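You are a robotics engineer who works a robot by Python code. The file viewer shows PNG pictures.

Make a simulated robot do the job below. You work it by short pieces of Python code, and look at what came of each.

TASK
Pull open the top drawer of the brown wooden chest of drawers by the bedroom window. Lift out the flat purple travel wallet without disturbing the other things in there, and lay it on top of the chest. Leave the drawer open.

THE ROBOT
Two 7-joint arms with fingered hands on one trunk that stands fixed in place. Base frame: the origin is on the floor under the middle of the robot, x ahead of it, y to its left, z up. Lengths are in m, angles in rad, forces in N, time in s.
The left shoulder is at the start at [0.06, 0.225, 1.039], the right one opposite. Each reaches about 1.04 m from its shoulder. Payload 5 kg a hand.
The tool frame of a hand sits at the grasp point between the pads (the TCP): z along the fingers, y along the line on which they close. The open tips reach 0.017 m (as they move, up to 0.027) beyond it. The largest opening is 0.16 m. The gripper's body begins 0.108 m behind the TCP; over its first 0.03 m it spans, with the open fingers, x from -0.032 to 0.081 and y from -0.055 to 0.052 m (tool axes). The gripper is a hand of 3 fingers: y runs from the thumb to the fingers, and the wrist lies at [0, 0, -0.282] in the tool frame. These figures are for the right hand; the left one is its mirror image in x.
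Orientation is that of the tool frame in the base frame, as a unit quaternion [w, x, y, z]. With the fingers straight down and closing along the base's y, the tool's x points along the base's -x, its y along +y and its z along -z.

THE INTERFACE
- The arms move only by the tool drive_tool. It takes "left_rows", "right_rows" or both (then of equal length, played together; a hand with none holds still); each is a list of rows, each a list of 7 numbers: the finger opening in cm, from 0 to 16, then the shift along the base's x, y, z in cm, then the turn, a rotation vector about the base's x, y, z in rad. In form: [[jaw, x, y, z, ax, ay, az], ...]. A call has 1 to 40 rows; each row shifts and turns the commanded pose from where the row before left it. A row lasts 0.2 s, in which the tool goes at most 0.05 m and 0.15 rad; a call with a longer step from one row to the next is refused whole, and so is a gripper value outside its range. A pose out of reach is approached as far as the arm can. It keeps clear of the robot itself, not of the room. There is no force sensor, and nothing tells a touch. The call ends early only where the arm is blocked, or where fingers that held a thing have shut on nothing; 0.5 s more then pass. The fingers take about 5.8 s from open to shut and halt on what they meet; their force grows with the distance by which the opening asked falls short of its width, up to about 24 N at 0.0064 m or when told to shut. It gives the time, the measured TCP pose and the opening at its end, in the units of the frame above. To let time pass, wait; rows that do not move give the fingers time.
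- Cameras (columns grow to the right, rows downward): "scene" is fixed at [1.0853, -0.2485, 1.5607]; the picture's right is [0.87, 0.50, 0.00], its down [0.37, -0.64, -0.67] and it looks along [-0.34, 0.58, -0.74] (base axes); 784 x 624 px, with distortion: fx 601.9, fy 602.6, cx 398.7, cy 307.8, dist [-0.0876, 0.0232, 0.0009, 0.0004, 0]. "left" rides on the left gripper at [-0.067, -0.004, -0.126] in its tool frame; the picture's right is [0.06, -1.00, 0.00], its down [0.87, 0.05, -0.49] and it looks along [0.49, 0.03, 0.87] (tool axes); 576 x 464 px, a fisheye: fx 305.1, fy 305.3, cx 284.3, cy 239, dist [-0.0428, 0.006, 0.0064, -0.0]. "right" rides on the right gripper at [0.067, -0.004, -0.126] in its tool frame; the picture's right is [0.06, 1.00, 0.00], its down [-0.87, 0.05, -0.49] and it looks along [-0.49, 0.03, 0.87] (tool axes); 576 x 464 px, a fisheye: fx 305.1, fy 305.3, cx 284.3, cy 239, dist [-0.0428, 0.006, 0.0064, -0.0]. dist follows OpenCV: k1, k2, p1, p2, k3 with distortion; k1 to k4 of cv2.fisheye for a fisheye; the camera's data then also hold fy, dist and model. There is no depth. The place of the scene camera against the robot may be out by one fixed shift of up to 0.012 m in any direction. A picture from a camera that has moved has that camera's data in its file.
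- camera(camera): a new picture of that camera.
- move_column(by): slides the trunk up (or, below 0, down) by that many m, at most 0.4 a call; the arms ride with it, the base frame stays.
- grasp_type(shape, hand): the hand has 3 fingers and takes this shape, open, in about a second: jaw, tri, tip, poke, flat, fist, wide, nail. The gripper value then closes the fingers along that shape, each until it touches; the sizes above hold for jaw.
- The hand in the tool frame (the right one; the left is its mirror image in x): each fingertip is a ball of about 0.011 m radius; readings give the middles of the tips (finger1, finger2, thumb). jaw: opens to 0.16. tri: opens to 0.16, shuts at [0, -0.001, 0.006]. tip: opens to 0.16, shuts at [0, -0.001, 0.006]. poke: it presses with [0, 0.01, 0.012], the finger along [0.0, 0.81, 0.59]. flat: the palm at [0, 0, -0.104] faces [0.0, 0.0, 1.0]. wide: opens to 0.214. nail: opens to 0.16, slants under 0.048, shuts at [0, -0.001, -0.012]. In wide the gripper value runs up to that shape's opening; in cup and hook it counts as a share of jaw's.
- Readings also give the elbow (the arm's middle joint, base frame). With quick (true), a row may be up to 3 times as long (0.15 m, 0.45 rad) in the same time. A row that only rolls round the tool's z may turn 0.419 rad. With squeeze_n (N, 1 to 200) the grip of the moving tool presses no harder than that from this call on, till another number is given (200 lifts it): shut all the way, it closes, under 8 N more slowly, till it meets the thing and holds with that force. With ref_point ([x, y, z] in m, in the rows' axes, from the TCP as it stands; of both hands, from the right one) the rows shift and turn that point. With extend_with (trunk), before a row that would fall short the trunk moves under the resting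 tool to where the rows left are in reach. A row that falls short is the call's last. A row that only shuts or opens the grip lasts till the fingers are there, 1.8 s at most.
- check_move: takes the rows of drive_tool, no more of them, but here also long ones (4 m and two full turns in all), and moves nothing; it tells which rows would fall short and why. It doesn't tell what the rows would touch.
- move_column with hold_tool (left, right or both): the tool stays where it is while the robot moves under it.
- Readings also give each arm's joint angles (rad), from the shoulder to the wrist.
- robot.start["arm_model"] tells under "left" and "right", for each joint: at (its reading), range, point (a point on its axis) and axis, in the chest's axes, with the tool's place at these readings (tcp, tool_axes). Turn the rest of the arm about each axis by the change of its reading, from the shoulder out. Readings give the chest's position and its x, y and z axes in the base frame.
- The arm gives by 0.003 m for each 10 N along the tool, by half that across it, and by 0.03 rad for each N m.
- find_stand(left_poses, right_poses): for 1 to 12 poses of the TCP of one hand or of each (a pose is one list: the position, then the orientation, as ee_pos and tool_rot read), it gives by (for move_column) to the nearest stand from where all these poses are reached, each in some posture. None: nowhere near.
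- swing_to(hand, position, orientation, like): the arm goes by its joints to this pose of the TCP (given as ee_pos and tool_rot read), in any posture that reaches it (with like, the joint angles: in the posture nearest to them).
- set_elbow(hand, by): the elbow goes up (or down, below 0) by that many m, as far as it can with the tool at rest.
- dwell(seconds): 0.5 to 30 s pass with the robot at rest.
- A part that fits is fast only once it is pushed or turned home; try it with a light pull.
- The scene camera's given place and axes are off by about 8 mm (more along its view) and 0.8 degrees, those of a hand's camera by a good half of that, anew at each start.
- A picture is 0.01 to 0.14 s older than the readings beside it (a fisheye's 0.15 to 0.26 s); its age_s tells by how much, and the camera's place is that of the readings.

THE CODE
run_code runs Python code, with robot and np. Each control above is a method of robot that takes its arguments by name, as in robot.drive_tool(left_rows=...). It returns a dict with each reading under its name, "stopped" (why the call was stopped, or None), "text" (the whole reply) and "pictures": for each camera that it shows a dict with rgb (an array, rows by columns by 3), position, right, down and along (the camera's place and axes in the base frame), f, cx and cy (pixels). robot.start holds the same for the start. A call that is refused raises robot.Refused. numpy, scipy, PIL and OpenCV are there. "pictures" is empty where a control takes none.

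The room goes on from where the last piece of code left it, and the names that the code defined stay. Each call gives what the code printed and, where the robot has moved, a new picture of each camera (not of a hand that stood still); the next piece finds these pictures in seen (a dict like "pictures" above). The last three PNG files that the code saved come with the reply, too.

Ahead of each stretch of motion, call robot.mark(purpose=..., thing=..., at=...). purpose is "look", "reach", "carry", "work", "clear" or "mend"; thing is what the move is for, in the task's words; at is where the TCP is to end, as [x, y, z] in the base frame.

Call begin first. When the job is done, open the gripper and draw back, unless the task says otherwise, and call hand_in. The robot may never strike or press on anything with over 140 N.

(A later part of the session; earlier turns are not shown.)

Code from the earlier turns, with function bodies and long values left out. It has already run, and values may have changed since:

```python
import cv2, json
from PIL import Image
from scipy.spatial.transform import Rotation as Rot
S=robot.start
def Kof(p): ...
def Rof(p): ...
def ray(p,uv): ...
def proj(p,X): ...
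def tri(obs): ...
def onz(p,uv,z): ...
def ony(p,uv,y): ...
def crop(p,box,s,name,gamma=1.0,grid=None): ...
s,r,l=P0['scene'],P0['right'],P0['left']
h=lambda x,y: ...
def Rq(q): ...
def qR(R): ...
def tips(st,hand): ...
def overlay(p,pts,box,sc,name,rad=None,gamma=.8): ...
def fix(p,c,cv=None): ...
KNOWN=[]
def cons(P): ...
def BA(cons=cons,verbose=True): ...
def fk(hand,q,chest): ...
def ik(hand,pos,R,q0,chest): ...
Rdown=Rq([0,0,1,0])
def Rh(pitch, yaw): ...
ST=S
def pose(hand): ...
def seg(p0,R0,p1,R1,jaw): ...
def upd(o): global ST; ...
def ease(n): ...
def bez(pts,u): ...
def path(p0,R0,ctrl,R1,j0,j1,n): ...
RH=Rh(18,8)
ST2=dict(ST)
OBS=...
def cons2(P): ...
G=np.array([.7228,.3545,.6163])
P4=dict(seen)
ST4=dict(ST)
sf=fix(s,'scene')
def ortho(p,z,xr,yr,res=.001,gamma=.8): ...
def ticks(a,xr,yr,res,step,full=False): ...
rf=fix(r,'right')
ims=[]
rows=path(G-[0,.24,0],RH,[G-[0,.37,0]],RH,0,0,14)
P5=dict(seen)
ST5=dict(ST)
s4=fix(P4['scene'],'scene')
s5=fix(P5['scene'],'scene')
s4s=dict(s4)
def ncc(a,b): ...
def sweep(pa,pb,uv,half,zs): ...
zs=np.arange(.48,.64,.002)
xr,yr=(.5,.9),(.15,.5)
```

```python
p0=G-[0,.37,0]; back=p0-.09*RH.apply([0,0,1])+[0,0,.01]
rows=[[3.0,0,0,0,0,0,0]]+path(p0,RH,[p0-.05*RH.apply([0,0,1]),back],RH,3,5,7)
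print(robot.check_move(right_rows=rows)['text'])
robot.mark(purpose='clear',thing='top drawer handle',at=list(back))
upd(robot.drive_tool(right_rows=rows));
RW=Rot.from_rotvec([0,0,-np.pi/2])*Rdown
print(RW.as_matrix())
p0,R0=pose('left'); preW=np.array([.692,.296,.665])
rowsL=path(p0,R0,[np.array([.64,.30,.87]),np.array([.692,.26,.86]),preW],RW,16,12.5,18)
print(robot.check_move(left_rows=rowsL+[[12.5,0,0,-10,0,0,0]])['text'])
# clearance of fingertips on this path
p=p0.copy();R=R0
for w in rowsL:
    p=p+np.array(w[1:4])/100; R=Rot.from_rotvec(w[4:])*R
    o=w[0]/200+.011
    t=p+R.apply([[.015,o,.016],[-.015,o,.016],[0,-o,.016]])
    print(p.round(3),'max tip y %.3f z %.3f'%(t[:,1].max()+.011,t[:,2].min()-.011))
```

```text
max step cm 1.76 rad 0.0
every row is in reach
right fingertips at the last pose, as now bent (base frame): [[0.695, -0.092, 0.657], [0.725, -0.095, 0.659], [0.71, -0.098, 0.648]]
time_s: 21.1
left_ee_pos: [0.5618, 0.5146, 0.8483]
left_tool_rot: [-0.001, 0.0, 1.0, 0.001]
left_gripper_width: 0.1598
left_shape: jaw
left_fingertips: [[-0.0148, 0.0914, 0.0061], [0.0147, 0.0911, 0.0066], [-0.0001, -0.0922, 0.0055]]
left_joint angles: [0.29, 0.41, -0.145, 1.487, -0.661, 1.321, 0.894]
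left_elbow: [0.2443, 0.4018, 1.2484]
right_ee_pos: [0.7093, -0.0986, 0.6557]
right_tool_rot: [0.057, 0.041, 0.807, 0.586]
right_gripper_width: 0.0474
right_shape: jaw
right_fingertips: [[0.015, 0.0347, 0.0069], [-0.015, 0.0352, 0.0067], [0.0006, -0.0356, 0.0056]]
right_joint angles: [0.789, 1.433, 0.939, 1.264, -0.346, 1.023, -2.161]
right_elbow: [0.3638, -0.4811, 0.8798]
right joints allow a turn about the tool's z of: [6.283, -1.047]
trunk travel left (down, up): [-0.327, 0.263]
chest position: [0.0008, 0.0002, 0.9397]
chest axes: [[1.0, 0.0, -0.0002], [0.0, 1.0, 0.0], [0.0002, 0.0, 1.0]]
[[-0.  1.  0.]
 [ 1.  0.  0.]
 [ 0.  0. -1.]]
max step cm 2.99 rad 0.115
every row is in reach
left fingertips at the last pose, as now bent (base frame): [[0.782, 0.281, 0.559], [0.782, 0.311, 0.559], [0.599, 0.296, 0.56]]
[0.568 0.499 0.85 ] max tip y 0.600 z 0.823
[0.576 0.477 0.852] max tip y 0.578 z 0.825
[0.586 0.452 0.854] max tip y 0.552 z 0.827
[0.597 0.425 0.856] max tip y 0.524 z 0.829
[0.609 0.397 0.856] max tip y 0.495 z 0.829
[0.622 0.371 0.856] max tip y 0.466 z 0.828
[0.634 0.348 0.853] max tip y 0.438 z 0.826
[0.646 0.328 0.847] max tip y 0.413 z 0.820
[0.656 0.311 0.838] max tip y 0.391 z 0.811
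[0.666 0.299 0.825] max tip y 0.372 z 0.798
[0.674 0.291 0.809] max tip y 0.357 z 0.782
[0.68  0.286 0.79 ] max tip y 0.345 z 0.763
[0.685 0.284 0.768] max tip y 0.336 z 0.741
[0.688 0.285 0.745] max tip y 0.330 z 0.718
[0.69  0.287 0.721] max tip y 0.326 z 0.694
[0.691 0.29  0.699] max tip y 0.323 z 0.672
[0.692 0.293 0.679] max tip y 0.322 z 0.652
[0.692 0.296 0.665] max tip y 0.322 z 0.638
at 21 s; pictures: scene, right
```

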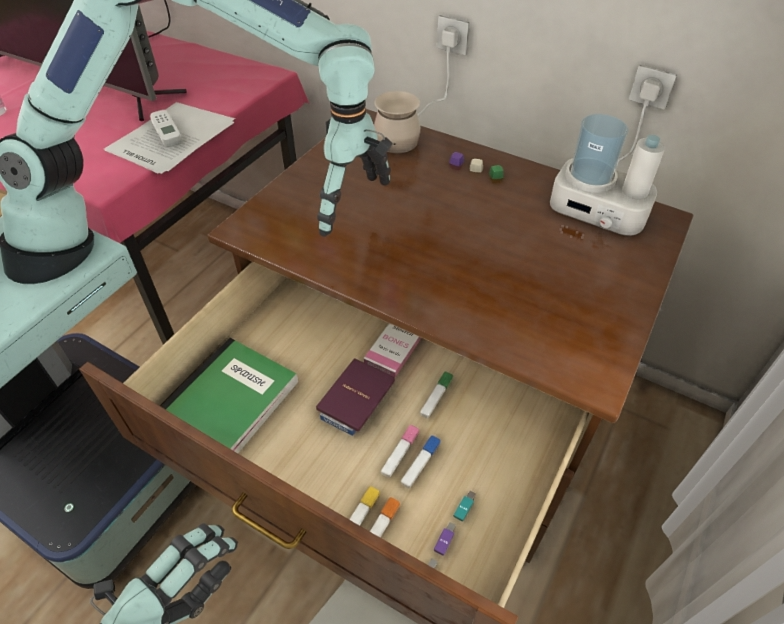

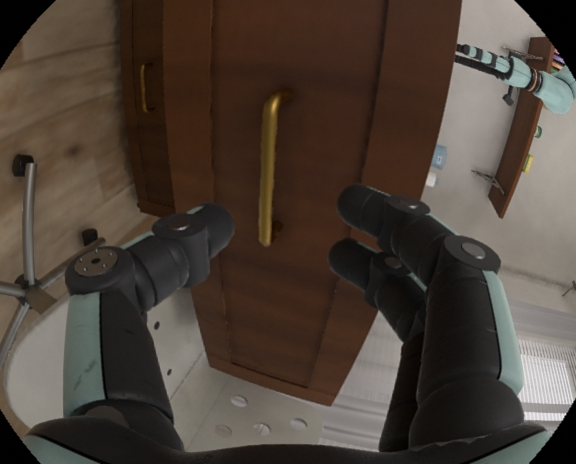

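```python
P6=dict(seen)
p0,R0=pose('left'); preW=np.array([.692,.298,.645])
rowsL=path(p0,R0,[np.array([.64,.31,.87]),np.array([.692,.27,.87]),preW],RW,16,12.5,18)
robot.mark(purpose='reach',thing='purple travel wallet',at=[.692,.301,.58])
upd(robot.drive_tool(left_rows=rowsL)); print(tips(ST,'left'))
```

```text
max step cm 2.89 rad 0.115
time_s: 25.2
left_ee_pos: [0.6922, 0.2981, 0.6434]
left_tool_rot: [-0.002, 0.706, 0.708, 0.0]
left_gripper_width: 0.1233
left_shape: jaw
left_fingertips: [[-0.0149, 0.0706, 0.0071], [0.0148, 0.0712, 0.007], [0.0001, -0.0721, 0.0049]]
left_joint angles: [0.197, 0.92, 0.138, 1.361, -0.883, 1.073, -0.019]
left_elbow: [0.3965, 0.3551, 1.1169]
right_ee_pos: [0.7093, -0.0991, 0.6558]
right_tool_rot: [0.057, 0.041, 0.807, 0.586]
right_gripper_width: 0.0476
right_shape: jaw
right_fingertips: [[0.015, 0.0347, 0.0069], [-0.015, 0.0352, 0.0067], [0.0006, -0.0356, 0.0056]]
right_joint angles: [0.791, 1.431, 0.939, 1.264, -0.346, 1.025, -2.161]
right_elbow: [0.3638, -0.4811, 0.8798]
left joints allow a turn about the tool's z of: [3.142, -4.712]
trunk travel left (down, up): [-0.327, 0.263]
chest position: [0.0012, 0.0007, 0.9391]
chest axes: [[1.0, 0.0, 0.0], [0.0, 1.0, 0.0001], [0.0, -0.0001, 1.0]]
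[[0.7628 0.2834 0.6361]
 [0.7633 0.3131 0.6362]
 [0.6201 0.298  0.6387]]
at 25 s; pictures: scene, left
```

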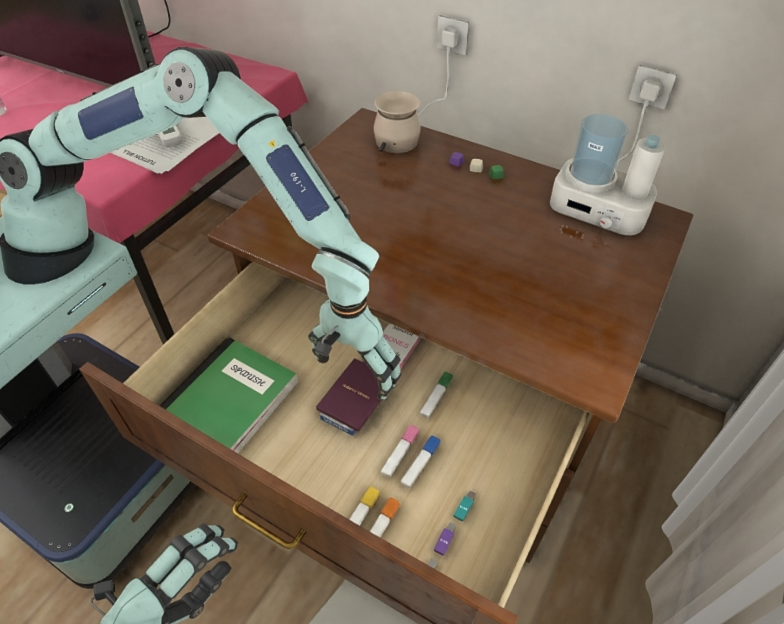

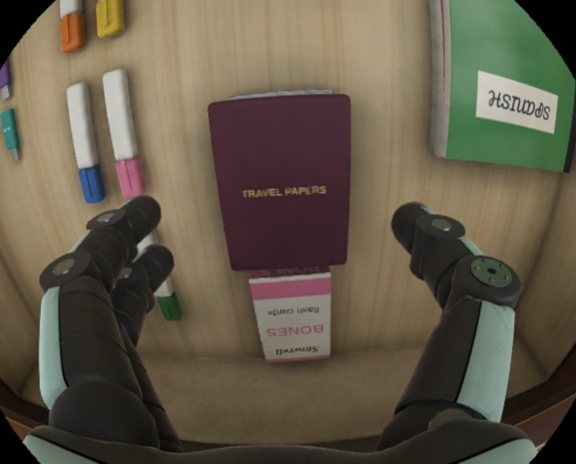

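```python
P7=dict(seen); ST7=dict(ST)
crop(P7['left'],(190,70,370,370),5,'a.png',.6,10)
crop(P7['left'],(410,40,576,190),6,'b.png',.8,10)
crop(P6['scene'],(205,325,315,410),9,'c.png',.8,10)
```

```text
at 25 s; pictures: a.png, b.png, c.png
```

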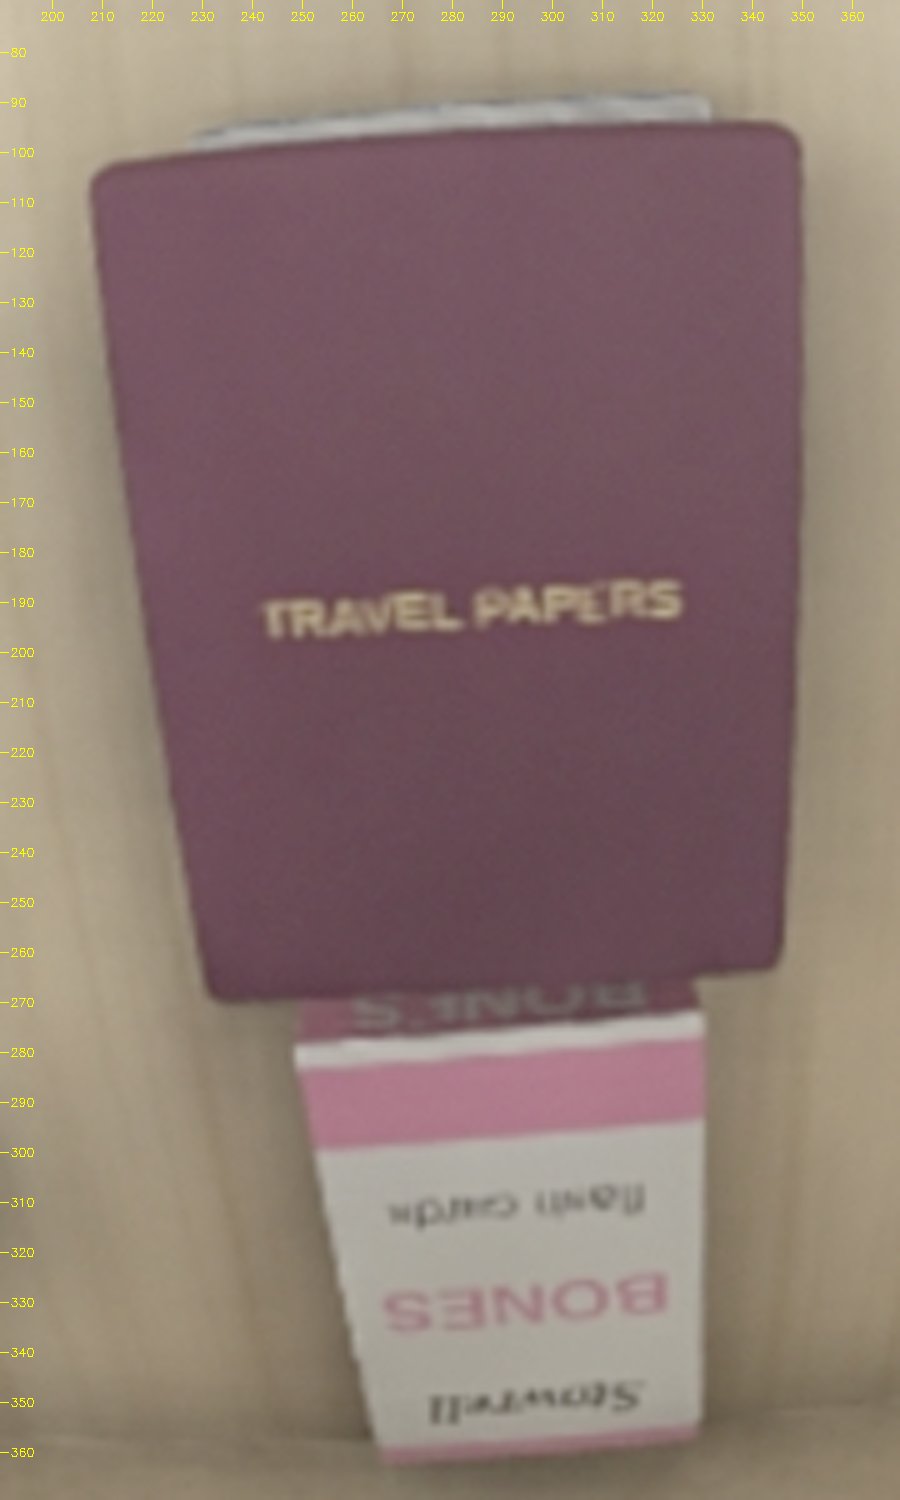

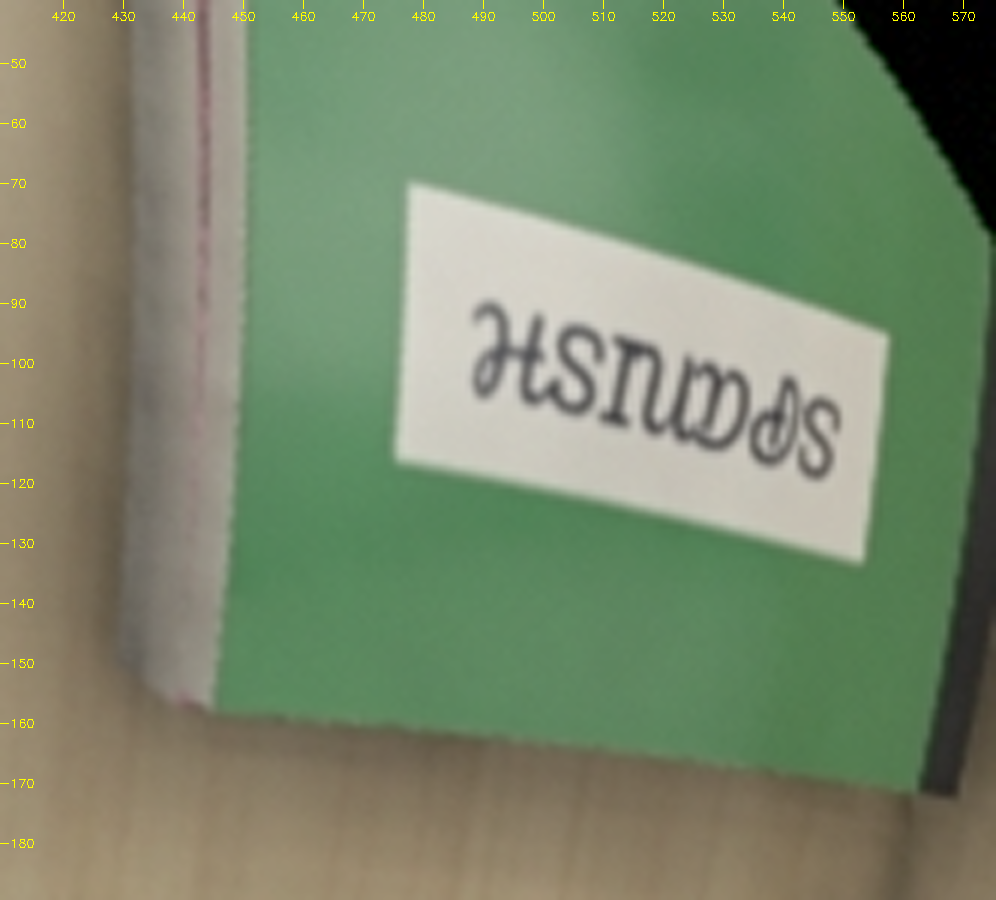

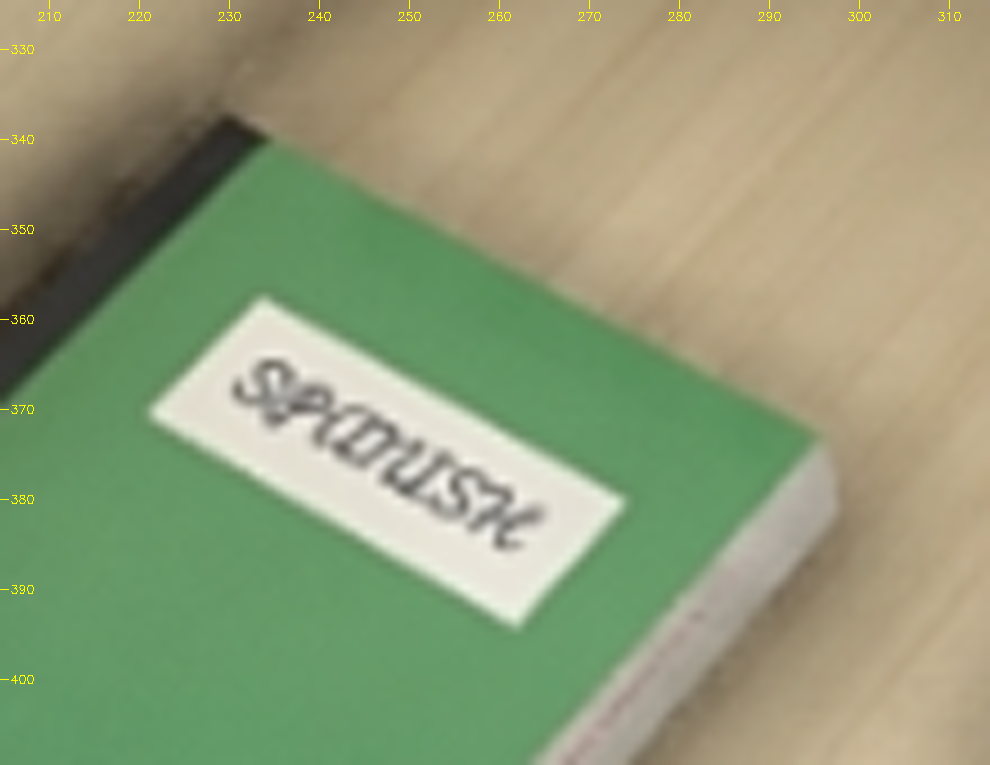

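```python
avg=dict(P6['scene']); avg['rgb']=((P5['scene']['rgb'].astype(float)+P6['scene']['rgb'])/2).astype(np.uint8)
crop(avg,(308,350,404,442),12,'a.png',.6,10)
overlay(fix(P7['scene'],'scene'),tips(ST,'left'),(290,300,420,420),8,'b.png',.011)
overlay(fix(P7['left'],'left'),tips(ST,'left'),(60,160,500,320),4,'c.png',.011)
```

```text
at 25 s; pictures: a.png, b.png, c.png
```

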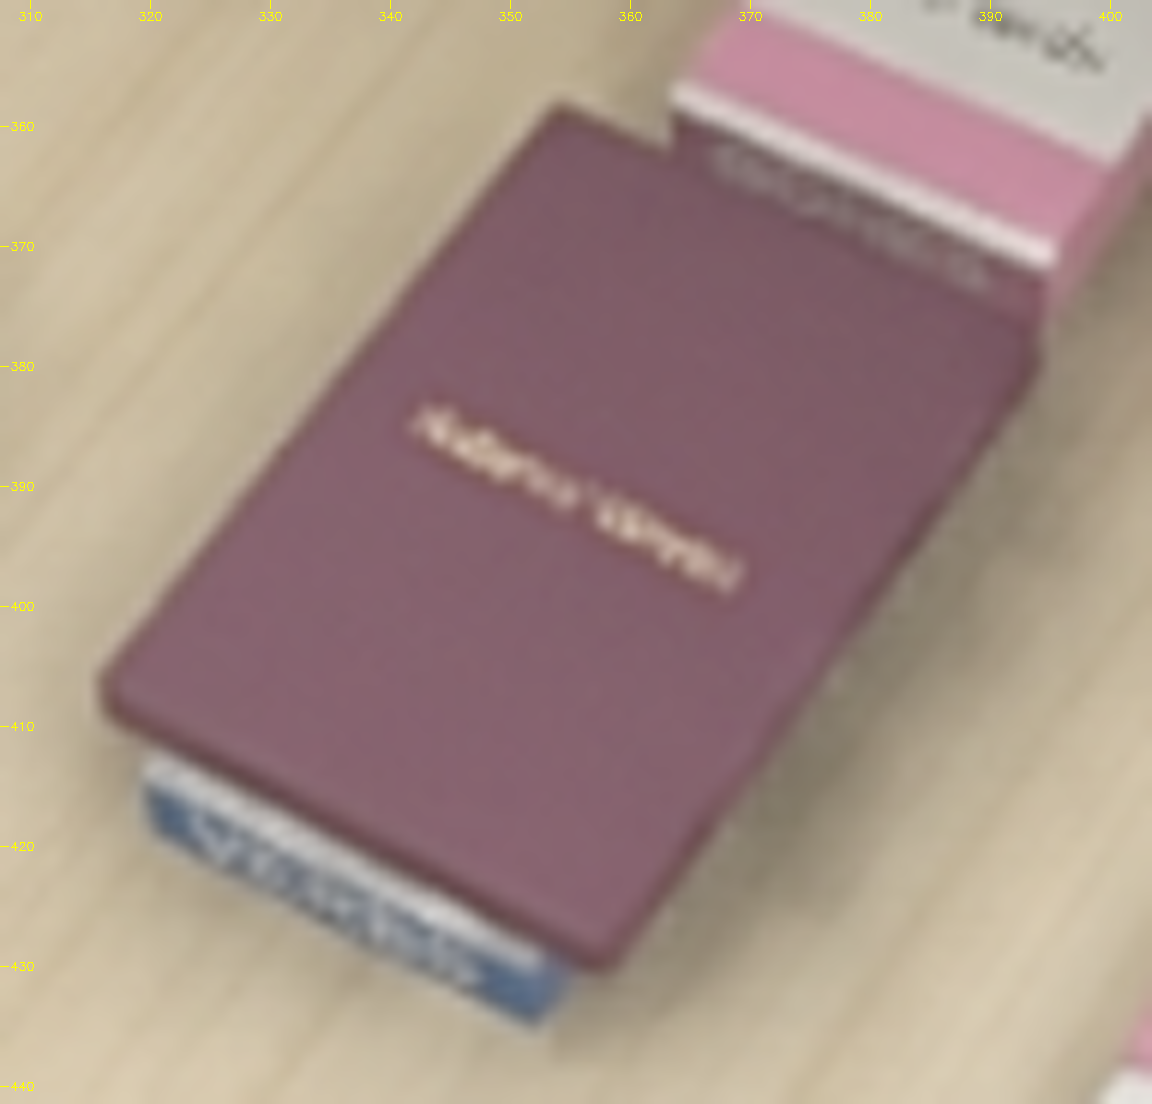

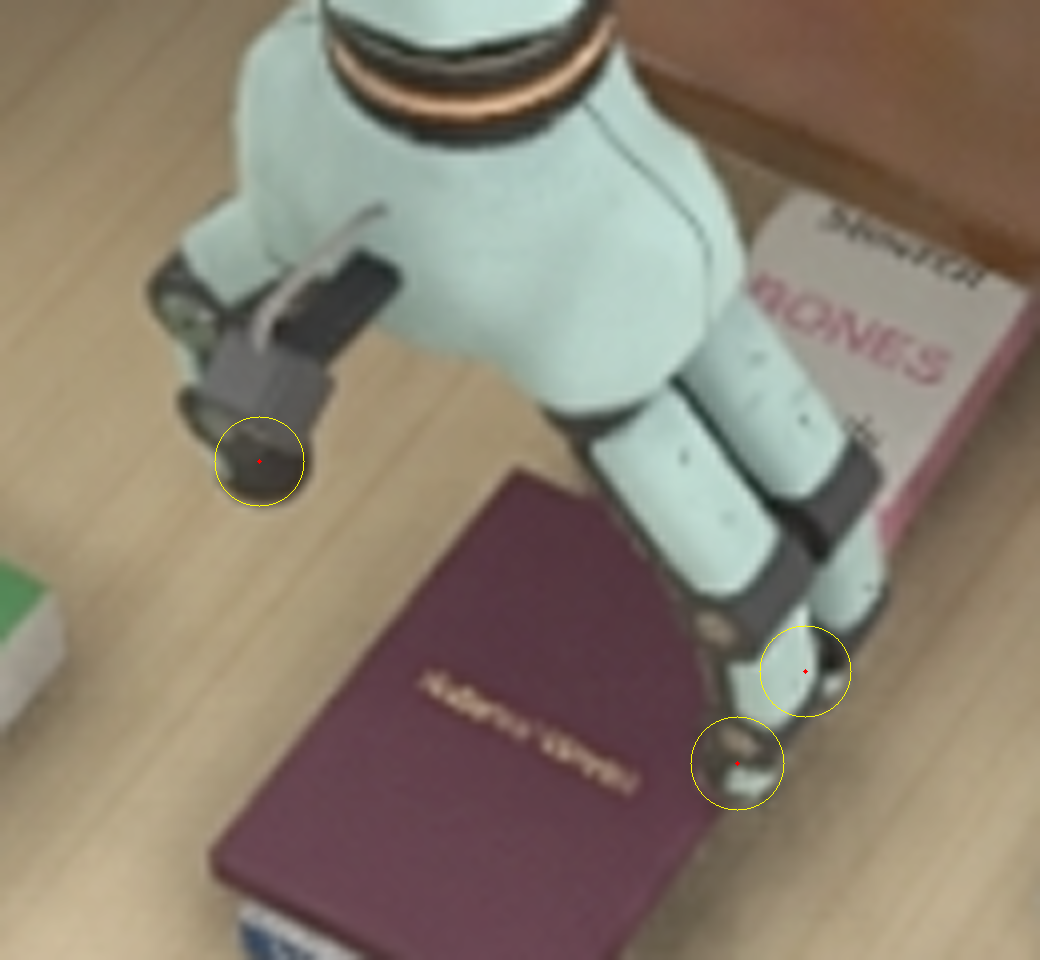

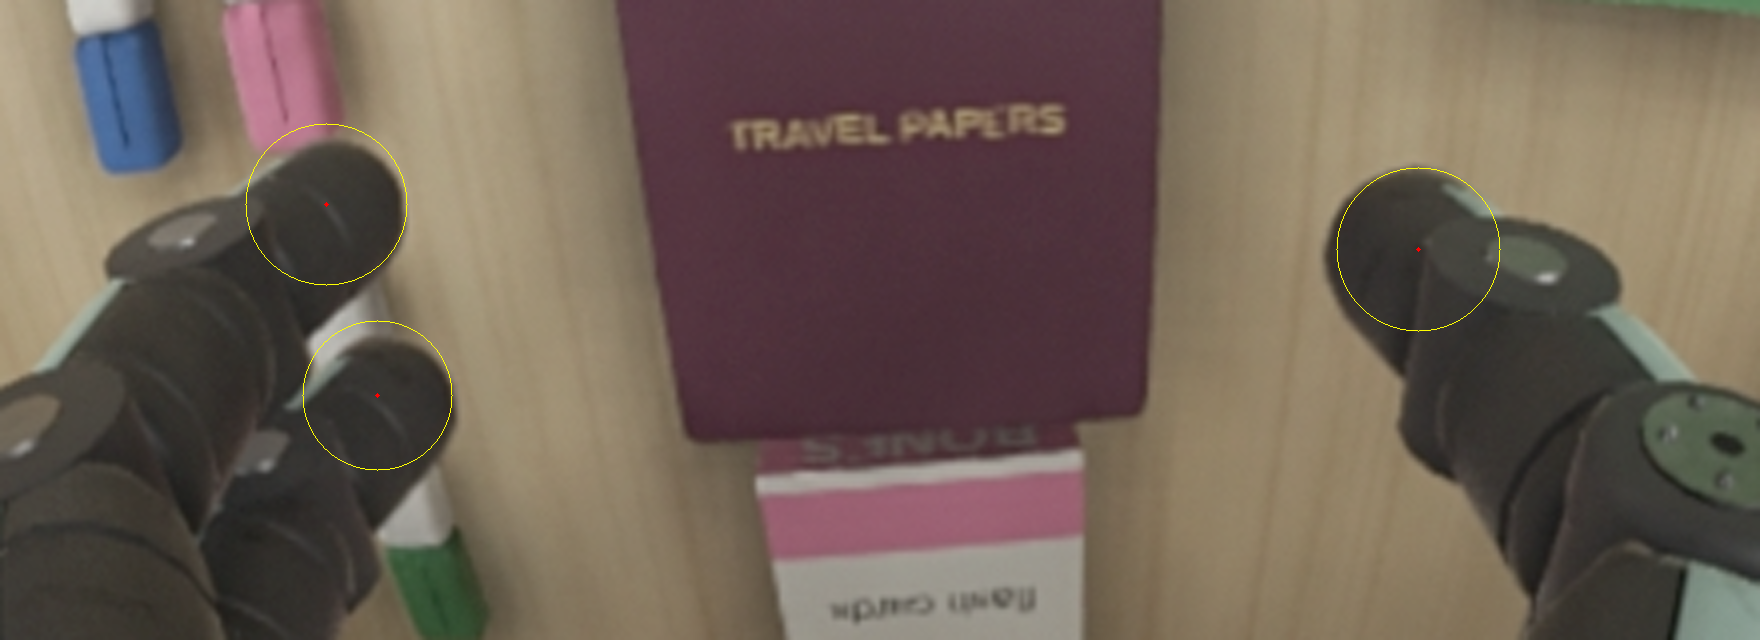

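```python
l7=P7['left']
new={'sp0':((233.7,357.2),(553.5,133.7)),'sp1':((274.3,380.3),(475.2,116.5)),'sp2':((262,394.6),(477.5,69.5)),'sp3':((220.8,370.5),(557.8,95.2)),'sp4':((295.7,373.2),(445.2,158)),'sp5':((234.8,340),(562.7,171.5)),
'tx0':((342,384),(325.8,189.3)),'tx1':((369,397.5),(242.3,193.7)),
'bo0':((363.3,357.8),(330.3,271.8)),'bo1':((395,371.7),(248.3,278.7)),'bo2':((369.3,350),(330.5,293)),'bo3':((400.5,363.3),(252.5,299.8)),
'w0':((353.8,357.7),(345.5,263.3)),'w1':((315.3,406),(350,94)),'w2':((357.5,428.5),(207,103)),'v0':((319.3,414.3),(331.5,88)),'v1':((352,430.7),(228.5,95.5))}
for k,(a,b) in new.items():
    sg=1.2 if k[0] in 'wv' else .5
    OBS+=[(k,'scene',s,a,sg),(k,'left',l7,b,sg*1.4)]
t7=tips(ST7,'left')
KNOWN+=[(t7[2],'scene',s,(322.8,357.3),1),(t7[0],'scene',s,(382.3,394.5),1.5)]
def cons3(P):
    o=cons2(P)
    for a,b in [('sp0','sp%d'%i) for i in range(1,6)]+[('tx0','tx1'),('bo0','bo1'),('bo0','bo2'),('bo0','bo3'),('v0','v1')]: o.append((P[a][2]-P[b][2])/.0005)
    return o
PT=BA(cons3)
lf7=fix(l7,'left'); sf=fix(s,'scene'); zw=(PT['tx0'][2]+PT['tx1'][2])/2
C=np.array([onz(lf7,uv,zw-.001) for uv in [(345.5,263.3),(350,94),(207,103),(231,270.3)]]); print(C,C.mean(0))
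# thickness from the scene picture
yf=C[1:3,1].mean(); print('front edge top/bottom',ony(sf,(337,417.5),yf),ony(sf,(337.5,420.7),yf))
yv=PT['v0'][1]; print('box top/bottom',ony(sf,(335,422.3),yv),ony(sf,(336,427.2),yv))
```

```text
cost 15.448305615331478 {'scene': array([ 0.0099, -0.002 ,  0.0015, -0.0027,  0.0055, -0.0063]), 'right': array([-0.0002,  0.0011, -0.0047,  0.0056,  0.0034,  0.0001]), 'left': array([ 0.0031, -0.0027, -0.0019,  0.0016,  0.003 ,  0.0059])}
b_c0 [0.6653 0.3517 0.1432] [0.0015 0.0017 0.0049]
b_c1 [0.7808 0.3517 0.143 ] [0.0015 0.0017 0.0049]
b_f0 [0.6625 0.383  0.1437] [0.0014 0.0018 0.0049]
b_f1 [0.7831 0.3829 0.1438] [0.0015 0.0018 0.0048]
bo0 [0.6501 0.3928 0.5483] [0.0013 0.0018 0.0026]
bo1 [0.7258 0.3954 0.5483] [0.0011 0.0019 0.0026]
bo2 [0.6494 0.4178 0.5483] [0.0013 0.002  0.0027]
bo3 [0.7249 0.4208 0.5483] [0.0011 0.0021 0.0026]
c0 [0.2986 0.3672 0.7554] [0.0027 0.0024 0.003 ]
c1 [1.1485 0.3671 0.755 ] [0.0035 0.0051 0.0034]
ff [1.1258 0.3857 0.0229] [0.0035 0.0046 0.01  ]
fn [0.3201 0.3847 0.0229] [0.0047 0.0047 0.0101]
gc [0.7231 0.8512 0.7658] [0.002  0.0047 0.0039]
m_c0 [0.6654 0.3516 0.3806] [0.0013 0.0015 0.0028]
m_c1 [0.7805 0.3519 0.381 ] [0.0014 0.0016 0.003 ]
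m_f0 [0.6624 0.3829 0.3806] [0.0012 0.0017 0.0028]
m_f1 [0.7829 0.383  0.3804] [0.0013 0.0016 0.0028]
pc [0.6234 0.8516 0.7658] [0.0022 0.0049 0.0039]
sp0 [0.4194 0.2497 0.5582] [0.0026 0.0018 0.0032]
sp1 [0.5292 0.247  0.5581] [0.0019 0.0015 0.0032]
sp2 [0.5286 0.207  0.5582] [0.002  0.0013 0.0032]
sp3 [0.4186 0.2098 0.5582] [0.0026 0.0017 0.0032]
sp4 [0.5564 0.284  0.5581] [0.0017 0.0016 0.0032]
sp5 [0.3904 0.2876 0.5582] [0.0028 0.0021 0.0032]
t_c0 [0.6654 0.3517 0.618 ] [0.0012 0.0015 0.0015]
t_c1 [0.7807 0.3517 0.618 ] [0.0013 0.0015 0.0016]
t_f0 [0.6621 0.383  0.618 ] [0.0011 0.0017 0.0013]
t_f1 [0.7832 0.383  0.6179] [0.0013 0.0016 0.0013]
tx0 [0.6564 0.3069 0.5636] [0.0012 0.0014 0.0028]
tx1 [0.7181 0.3064 0.5636] [0.001  0.0014 0.0028]
v0 [0.6481 0.2332 0.5459] [0.0016 0.0015 0.0039]
v1 [0.7233 0.2342 0.546 ] [0.0015 0.0016 0.0039]
w0 [0.6396 0.3738 0.5635] [0.0036 0.0081 0.012 ]
w1 [0.6379 0.2371 0.5623] [0.0021 0.0016 0.0063]
w2 [0.736  0.2368 0.5619] [0.0015 0.0015 0.0042]
wc [0.6733 0.8531 0.7659] [0.0021 0.0049 0.0041]
res tx0 scene [0.7574 0.1144]
res [ 0.5302 -0.0479  1.0057] scene [ 3.0818 -2.6772]
[[0.6394 0.3743 0.5626]
 [0.6379 0.2371 0.5626]
 [0.7358 0.2368 0.5626]
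 [0.7368 0.3748 0.5626]] [0.6875 0.3058 0.5626]
front edge top/bottom [0.6892 0.237  0.5625] [0.6894 0.237  0.551 ]
box top/bottom [0.6857 0.2332 0.5473] [0.6866 0.2332 0.5297]
at 25 s; pictures: none, as the robot has not moved
```

```python
def intool(p,st,hand):
    R=Rq(st[hand+'_tool_rot']).inv(); q=dict(p); q['position']=R.apply(p['position']-np.array(st[hand+'_ee_pos']))
    for k in ('right','down','along'): q[k]=R.apply(p[k])
    return q
print(tri([(intool(sf,S,'right'),(112,211)),(intool(sf,ST2,'right'),(326,430.5)),(intool(sf,ST4,'right'),(268.5,523)),(intool(sf,ST5,'right'),(212,598))]))
crop(P5['scene'],(130,490,320,624),6,'a.png',.7,10)
crop(P6['right'],(440,30,576,130),8,'b.png',.8,10)
```

```text
(array([-0.041 ,  0.0004, -0.1412]), [0.0002, 0.0019, 0.0004, 0.0014])
at 25 s; pictures: a.png, b.png
```

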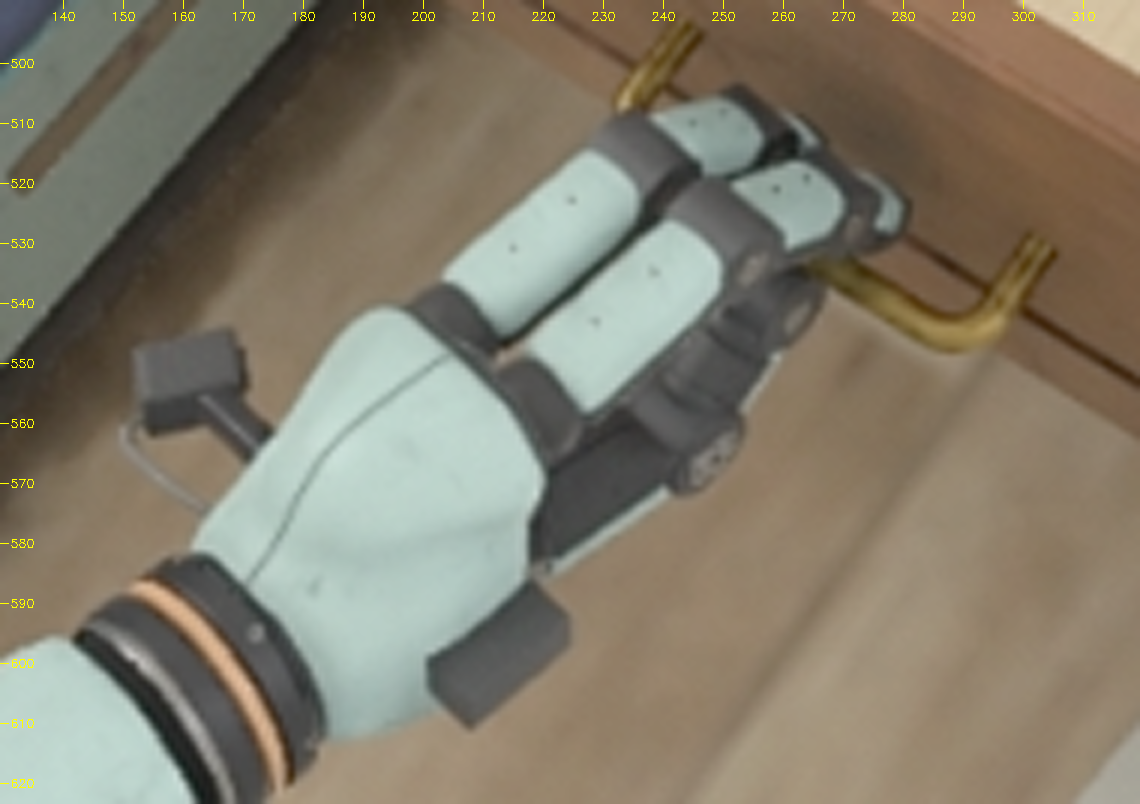

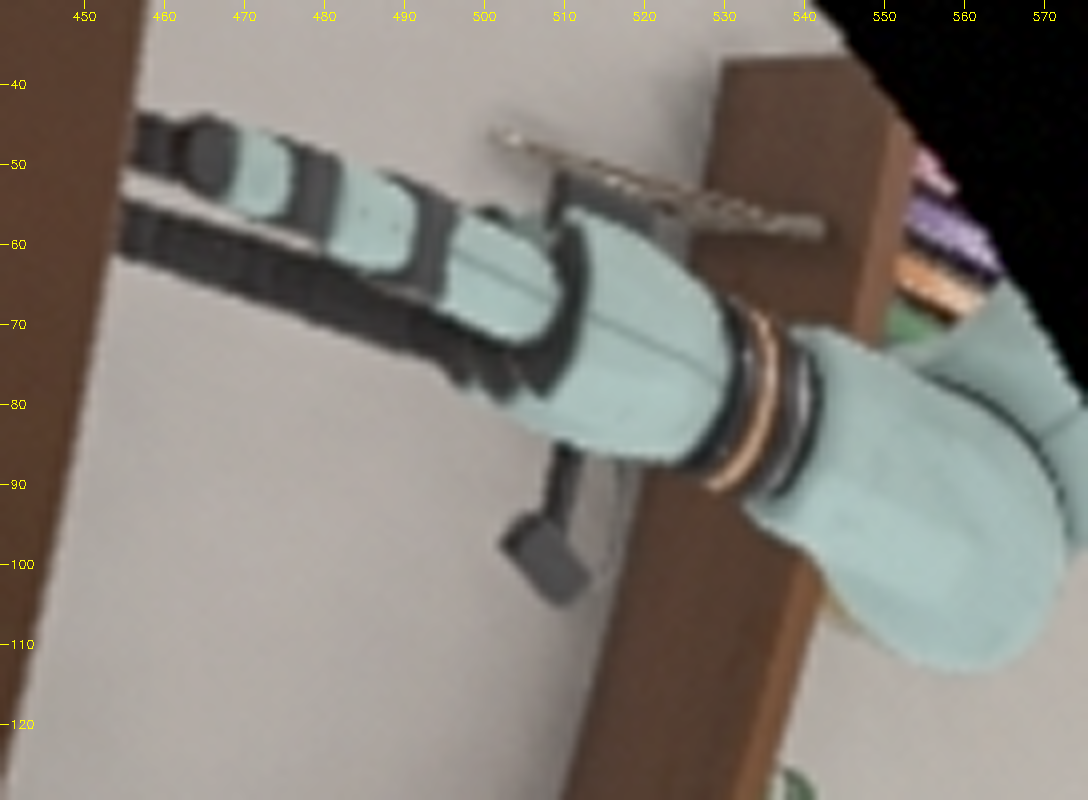

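```python
GW=np.array([.688,.305,.565])
p0,R0=pose('left')
rows=path(p0,RW,[GW],RW,12.4,11.6,7)
robot.mark(purpose='reach',thing='purple travel wallet',at=list(GW))
upd(robot.drive_tool(left_rows=rows)); print(tips(ST,'left'))
```

```text
max step cm 1.48 rad 0.0
time_s: 27.0
left_ee_pos: [0.6851, 0.3047, 0.5665]
left_tool_rot: [-0.001, 0.705, 0.709, 0.0]
left_gripper_width: 0.1163
left_shape: jaw
left_fingertips: [[-0.0148, 0.0684, 0.0065], [0.0154, 0.0681, 0.0071], [-0.0001, -0.0699, 0.0062]]
left_joint angles: [0.23, 1.035, 0.108, 1.353, -0.881, 0.934, 0.04]
left_elbow: [0.4193, 0.36, 1.0695]
right_ee_pos: [0.7093, -0.0991, 0.6558]
right_tool_rot: [0.057, 0.041, 0.807, 0.586]
right_gripper_width: 0.0476
right_shape: jaw
right_fingertips: [[0.015, 0.0347, 0.0069], [-0.015, 0.0352, 0.0067], [0.0006, -0.0356, 0.0056]]
right_joint angles: [0.791, 1.431, 0.939, 1.264, -0.346, 1.025, -2.161]
right_elbow: [0.3638, -0.4811, 0.8798]
left joints allow a turn about the tool's z of: [3.142, -4.363]
trunk travel left (down, up): [-0.327, 0.263]
chest position: [0.0013, 0.0007, 0.9391]
chest axes: [[1.0, 0.0, -0.0001], [0.0, 1.0, 0.0001], [0.0001, -0.0001, 1.0]]
[[0.7536 0.2903 0.5599]
 [0.7531 0.3205 0.5593]
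 [0.6152 0.3042 0.5604]]
at 27 s; pictures: scene, left
```

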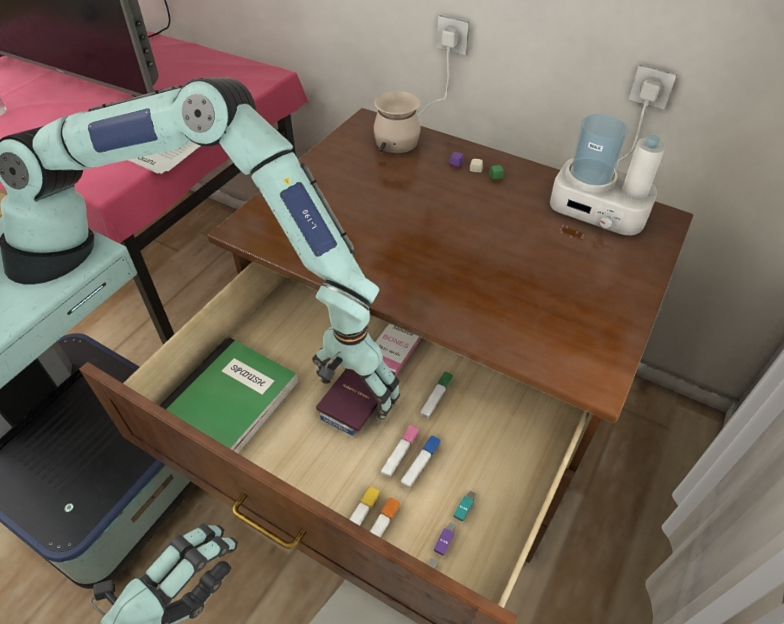

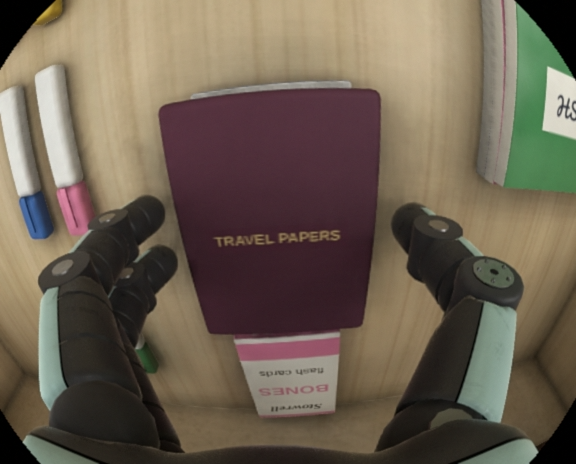

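```python
P8=dict(seen); ST8=dict(ST)
lf8=fix(P8['left'],'left')
def wrect(p,z):
    res=.0004; xr,yr=(.625,.742),(.22,.39)
    a=ortho(p,z,xr,yr,res,1).astype(float)
    g=a.mean(2)
    out=[]
    for y in (.25,.265,.36):
        row=g[int((yr[1]-y)/res)-3:int((yr[1]-y)/res)+4].mean(0); th=(row[140]+row[3])/2
        idx=np.where(row<th)[0]; out.append((round(xr[0]+idx[0]*res,4),round(xr[0]+idx[-1]*res,4),round((idx[-1]-idx[0])*res,4)))
    return out
for z in (.558,.561,.564,.567): print(z,wrect(lf7,z),wrect(lf8,z),sep='\n  ')
xr,yr=(.59,.79),(.2,.42)
a=ortho(lf7,zw,xr,yr,.0003,.6);b=ortho(lf8,zw,xr,yr,.0003,.6)
Image.fromarray(np.hstack([ticks(b,xr,yr,.0003,.02),ticks(a//2+b//2,xr,yr,.0003,.02)])).save('a.png')
```

```text
0.558
  [(np.float64(0.637), np.float64(0.737), np.float64(0.1)), (np.float64(0.637), np.float64(0.7374), np.float64(0.1004)), (np.float64(0.6378), np.float64(0.7378), np.float64(0.1))]
  [(np.float64(0.6346), np.float64(0.7362), np.float64(0.1016)), (np.float64(0.6346), np.float64(0.7362), np.float64(0.1016)), (np.float64(0.635), np.float64(0.7362), np.float64(0.1012))]
0.561
  [(np.float64(0.6378), np.float64(0.7366), np.float64(0.0988)), (np.float64(0.6378), np.float64(0.737), np.float64(0.0992)), (np.float64(0.6386), np.float64(0.737), np.float64(0.0984))]
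  [(np.float64(0.6354), np.float64(0.7346), np.float64(0.0992)), (np.float64(0.6354), np.float64(0.735), np.float64(0.0996)), (np.float64(0.6362), np.float64(0.735), np.float64(0.0988))]
0.564
  [(np.float64(0.6382), np.float64(0.7358), np.float64(0.0976)), (np.float64(0.6382), np.float64(0.7362), np.float64(0.098)), (np.float64(0.6394), np.float64(0.7362), np.float64(0.0968))]
  [(np.float64(0.6366), np.float64(0.7334), np.float64(0.0968)), (np.float64(0.6362), np.float64(0.7338), np.float64(0.0976)), (np.float64(0.6374), np.float64(0.7338), np.float64(0.0964))]
0.567
  [(np.float64(0.639), np.float64(0.735), np.float64(0.096)), (np.float64(0.639), np.float64(0.7354), np.float64(0.0964)), (np.float64(0.6398), np.float64(0.7358), np.float64(0.096))]
  [(np.float64(0.6374), np.float64(0.7322), np.float64(0.0948)), (np.float64(0.637), np.float64(0.7326), np.float64(0.0956)), (np.float64(0.6382), np.float64(0.7326), np.float64(0.0944))]
at 27 s; pictures: a.png
```

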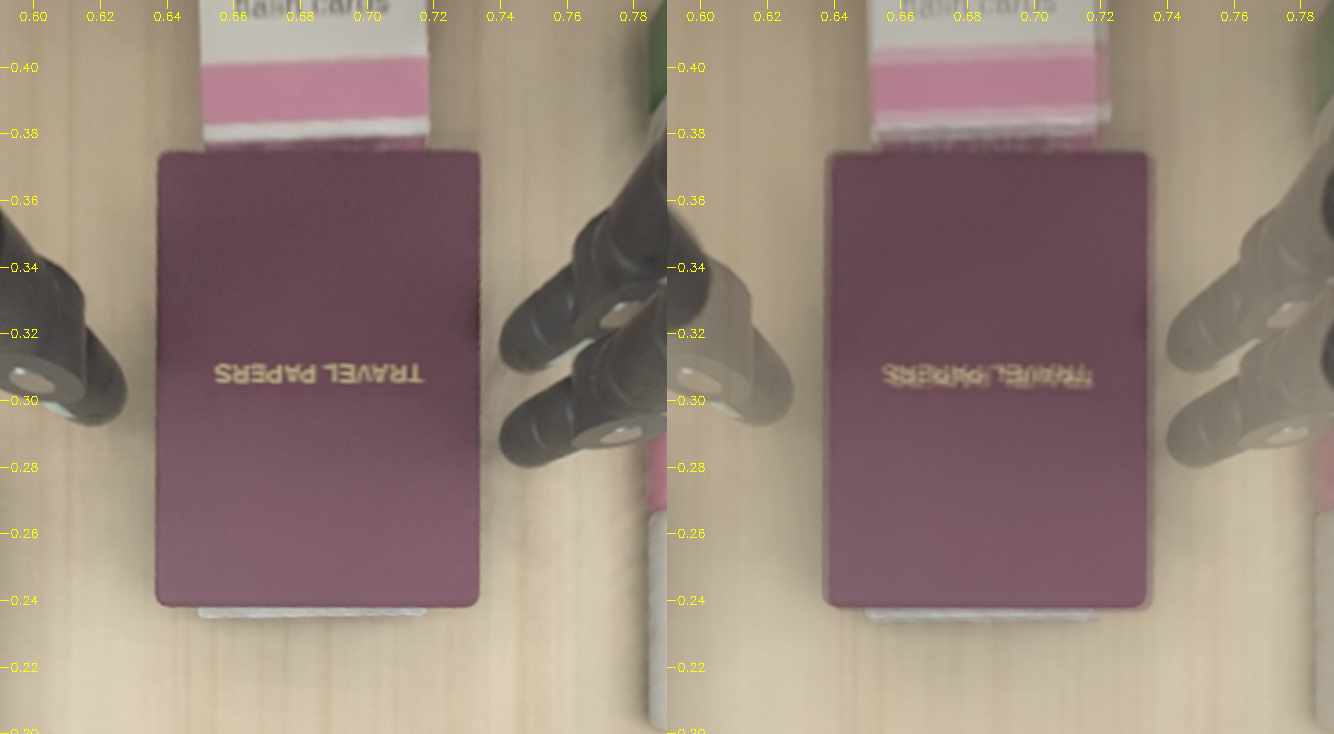

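```python
robot.mark(purpose='reach',thing='purple travel wallet',at=[.686,.305,.565])
upd(robot.drive_tool(left_rows=[[11.1,0.05,0.05,-.15,0,0,0],[0,0,0,0,0,0,0]],squeeze_n=10)); print(tips(ST,'left'))
```

```text
time_s: 28.8
left_ee_pos: [0.6862, 0.3053, 0.5659]
left_tool_rot: [-0.001, 0.705, 0.709, 0.0]
left_gripper_width: 0.0944
left_shape: jaw
left_fingertips: [[-0.015, 0.0557, 0.0063], [0.0152, 0.0566, 0.006], [0.0004, -0.0612, 0.0044]]
left_joint angles: [0.248, 1.044, 0.136, 1.346, -0.916, 0.944, 0.054]
left_elbow: [0.4152, 0.3633, 1.0692]
right_ee_pos: [0.7093, -0.0991, 0.6557]
right_tool_rot: [0.057, 0.041, 0.807, 0.586]
right_gripper_width: 0.0476
right_shape: jaw
right_fingertips: [[0.015, 0.0347, 0.0069], [-0.015, 0.0352, 0.0067], [0.0006, -0.0356, 0.0056]]
right_joint angles: [0.789, 1.433, 0.939, 1.262, -0.346, 1.025, -2.162]
right_elbow: [0.3638, -0.4811, 0.8798]
left joints allow a turn about the tool's z of: [3.142, -4.363]
trunk travel left (down, up): [-0.327, 0.263]
chest position: [-0.0008, -0.0014, 0.9406]
chest axes: [[1.0, 0.0, -0.0001], [0.0, 1.0, 0.0], [0.0001, 0.0, 1.0]]
[[0.742  0.2906 0.5595]
 [0.7427 0.3208 0.5598]
 [0.625  0.3054 0.5616]]
at 29 s; pictures: scene, left
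```

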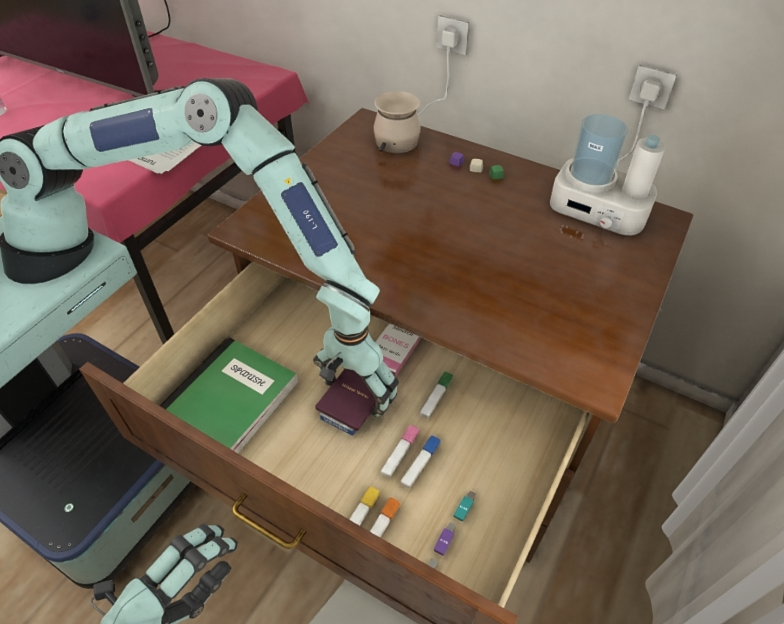

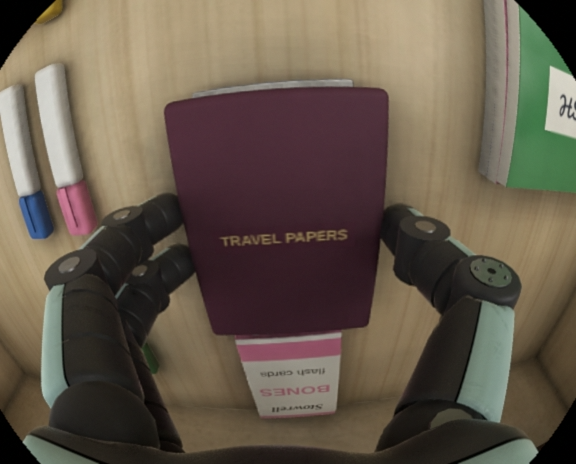

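```python
P9=dict(seen); ST9=dict(ST)
p0,R0=pose('left'); up=p0+[0,-.035,.09]
rows=path(p0,RW,[p0+[0,0,.045],up],RW,0,0,8)
robot.mark(purpose='carry',thing='purple travel wallet',at=[.64,.52,.775])
upd(robot.drive_tool(left_rows=rows)); print(tips(ST,'left'))
```

```text
max step cm 1.61 rad 0.0
time_s: 30.8
left_ee_pos: [0.6874, 0.2711, 0.6555]
left_tool_rot: [-0.001, 0.705, 0.709, 0.0]
left_gripper_width: 0.0937
left_shape: jaw
left_fingertips: [[-0.015, 0.0557, 0.0063], [0.0151, 0.0566, 0.0063], [0.0004, -0.0612, 0.0044]]
left_joint angles: [0.157, 0.906, 0.147, 1.395, -0.892, 1.072, 0.038]
left_elbow: [0.3973, 0.3446, 1.1271]
right_ee_pos: [0.7093, -0.099, 0.6557]
right_tool_rot: [0.057, 0.04, 0.808, 0.586]
right_gripper_width: 0.0476
right_shape: jaw
right_fingertips: [[0.015, 0.0347, 0.0069], [-0.015, 0.0352, 0.0067], [0.0006, -0.0356, 0.0056]]
right_joint angles: [0.789, 1.433, 0.939, 1.262, -0.346, 1.025, -2.162]
right_elbow: [0.3638, -0.4811, 0.8798]
left joints allow a turn about the tool's z of: [3.142, -4.712]
trunk travel left (down, up): [-0.327, 0.263]
chest position: [-0.0007, -0.0014, 0.9406]
chest axes: [[1.0, 0.0, -0.0002], [0.0, 1.0, 0.0], [0.0002, 0.0, 1.0]]
[[0.7432 0.2564 0.6491]
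 [0.7439 0.2865 0.6491]
 [0.6262 0.2712 0.6512]]
at 31 s; pictures: scene, left
```

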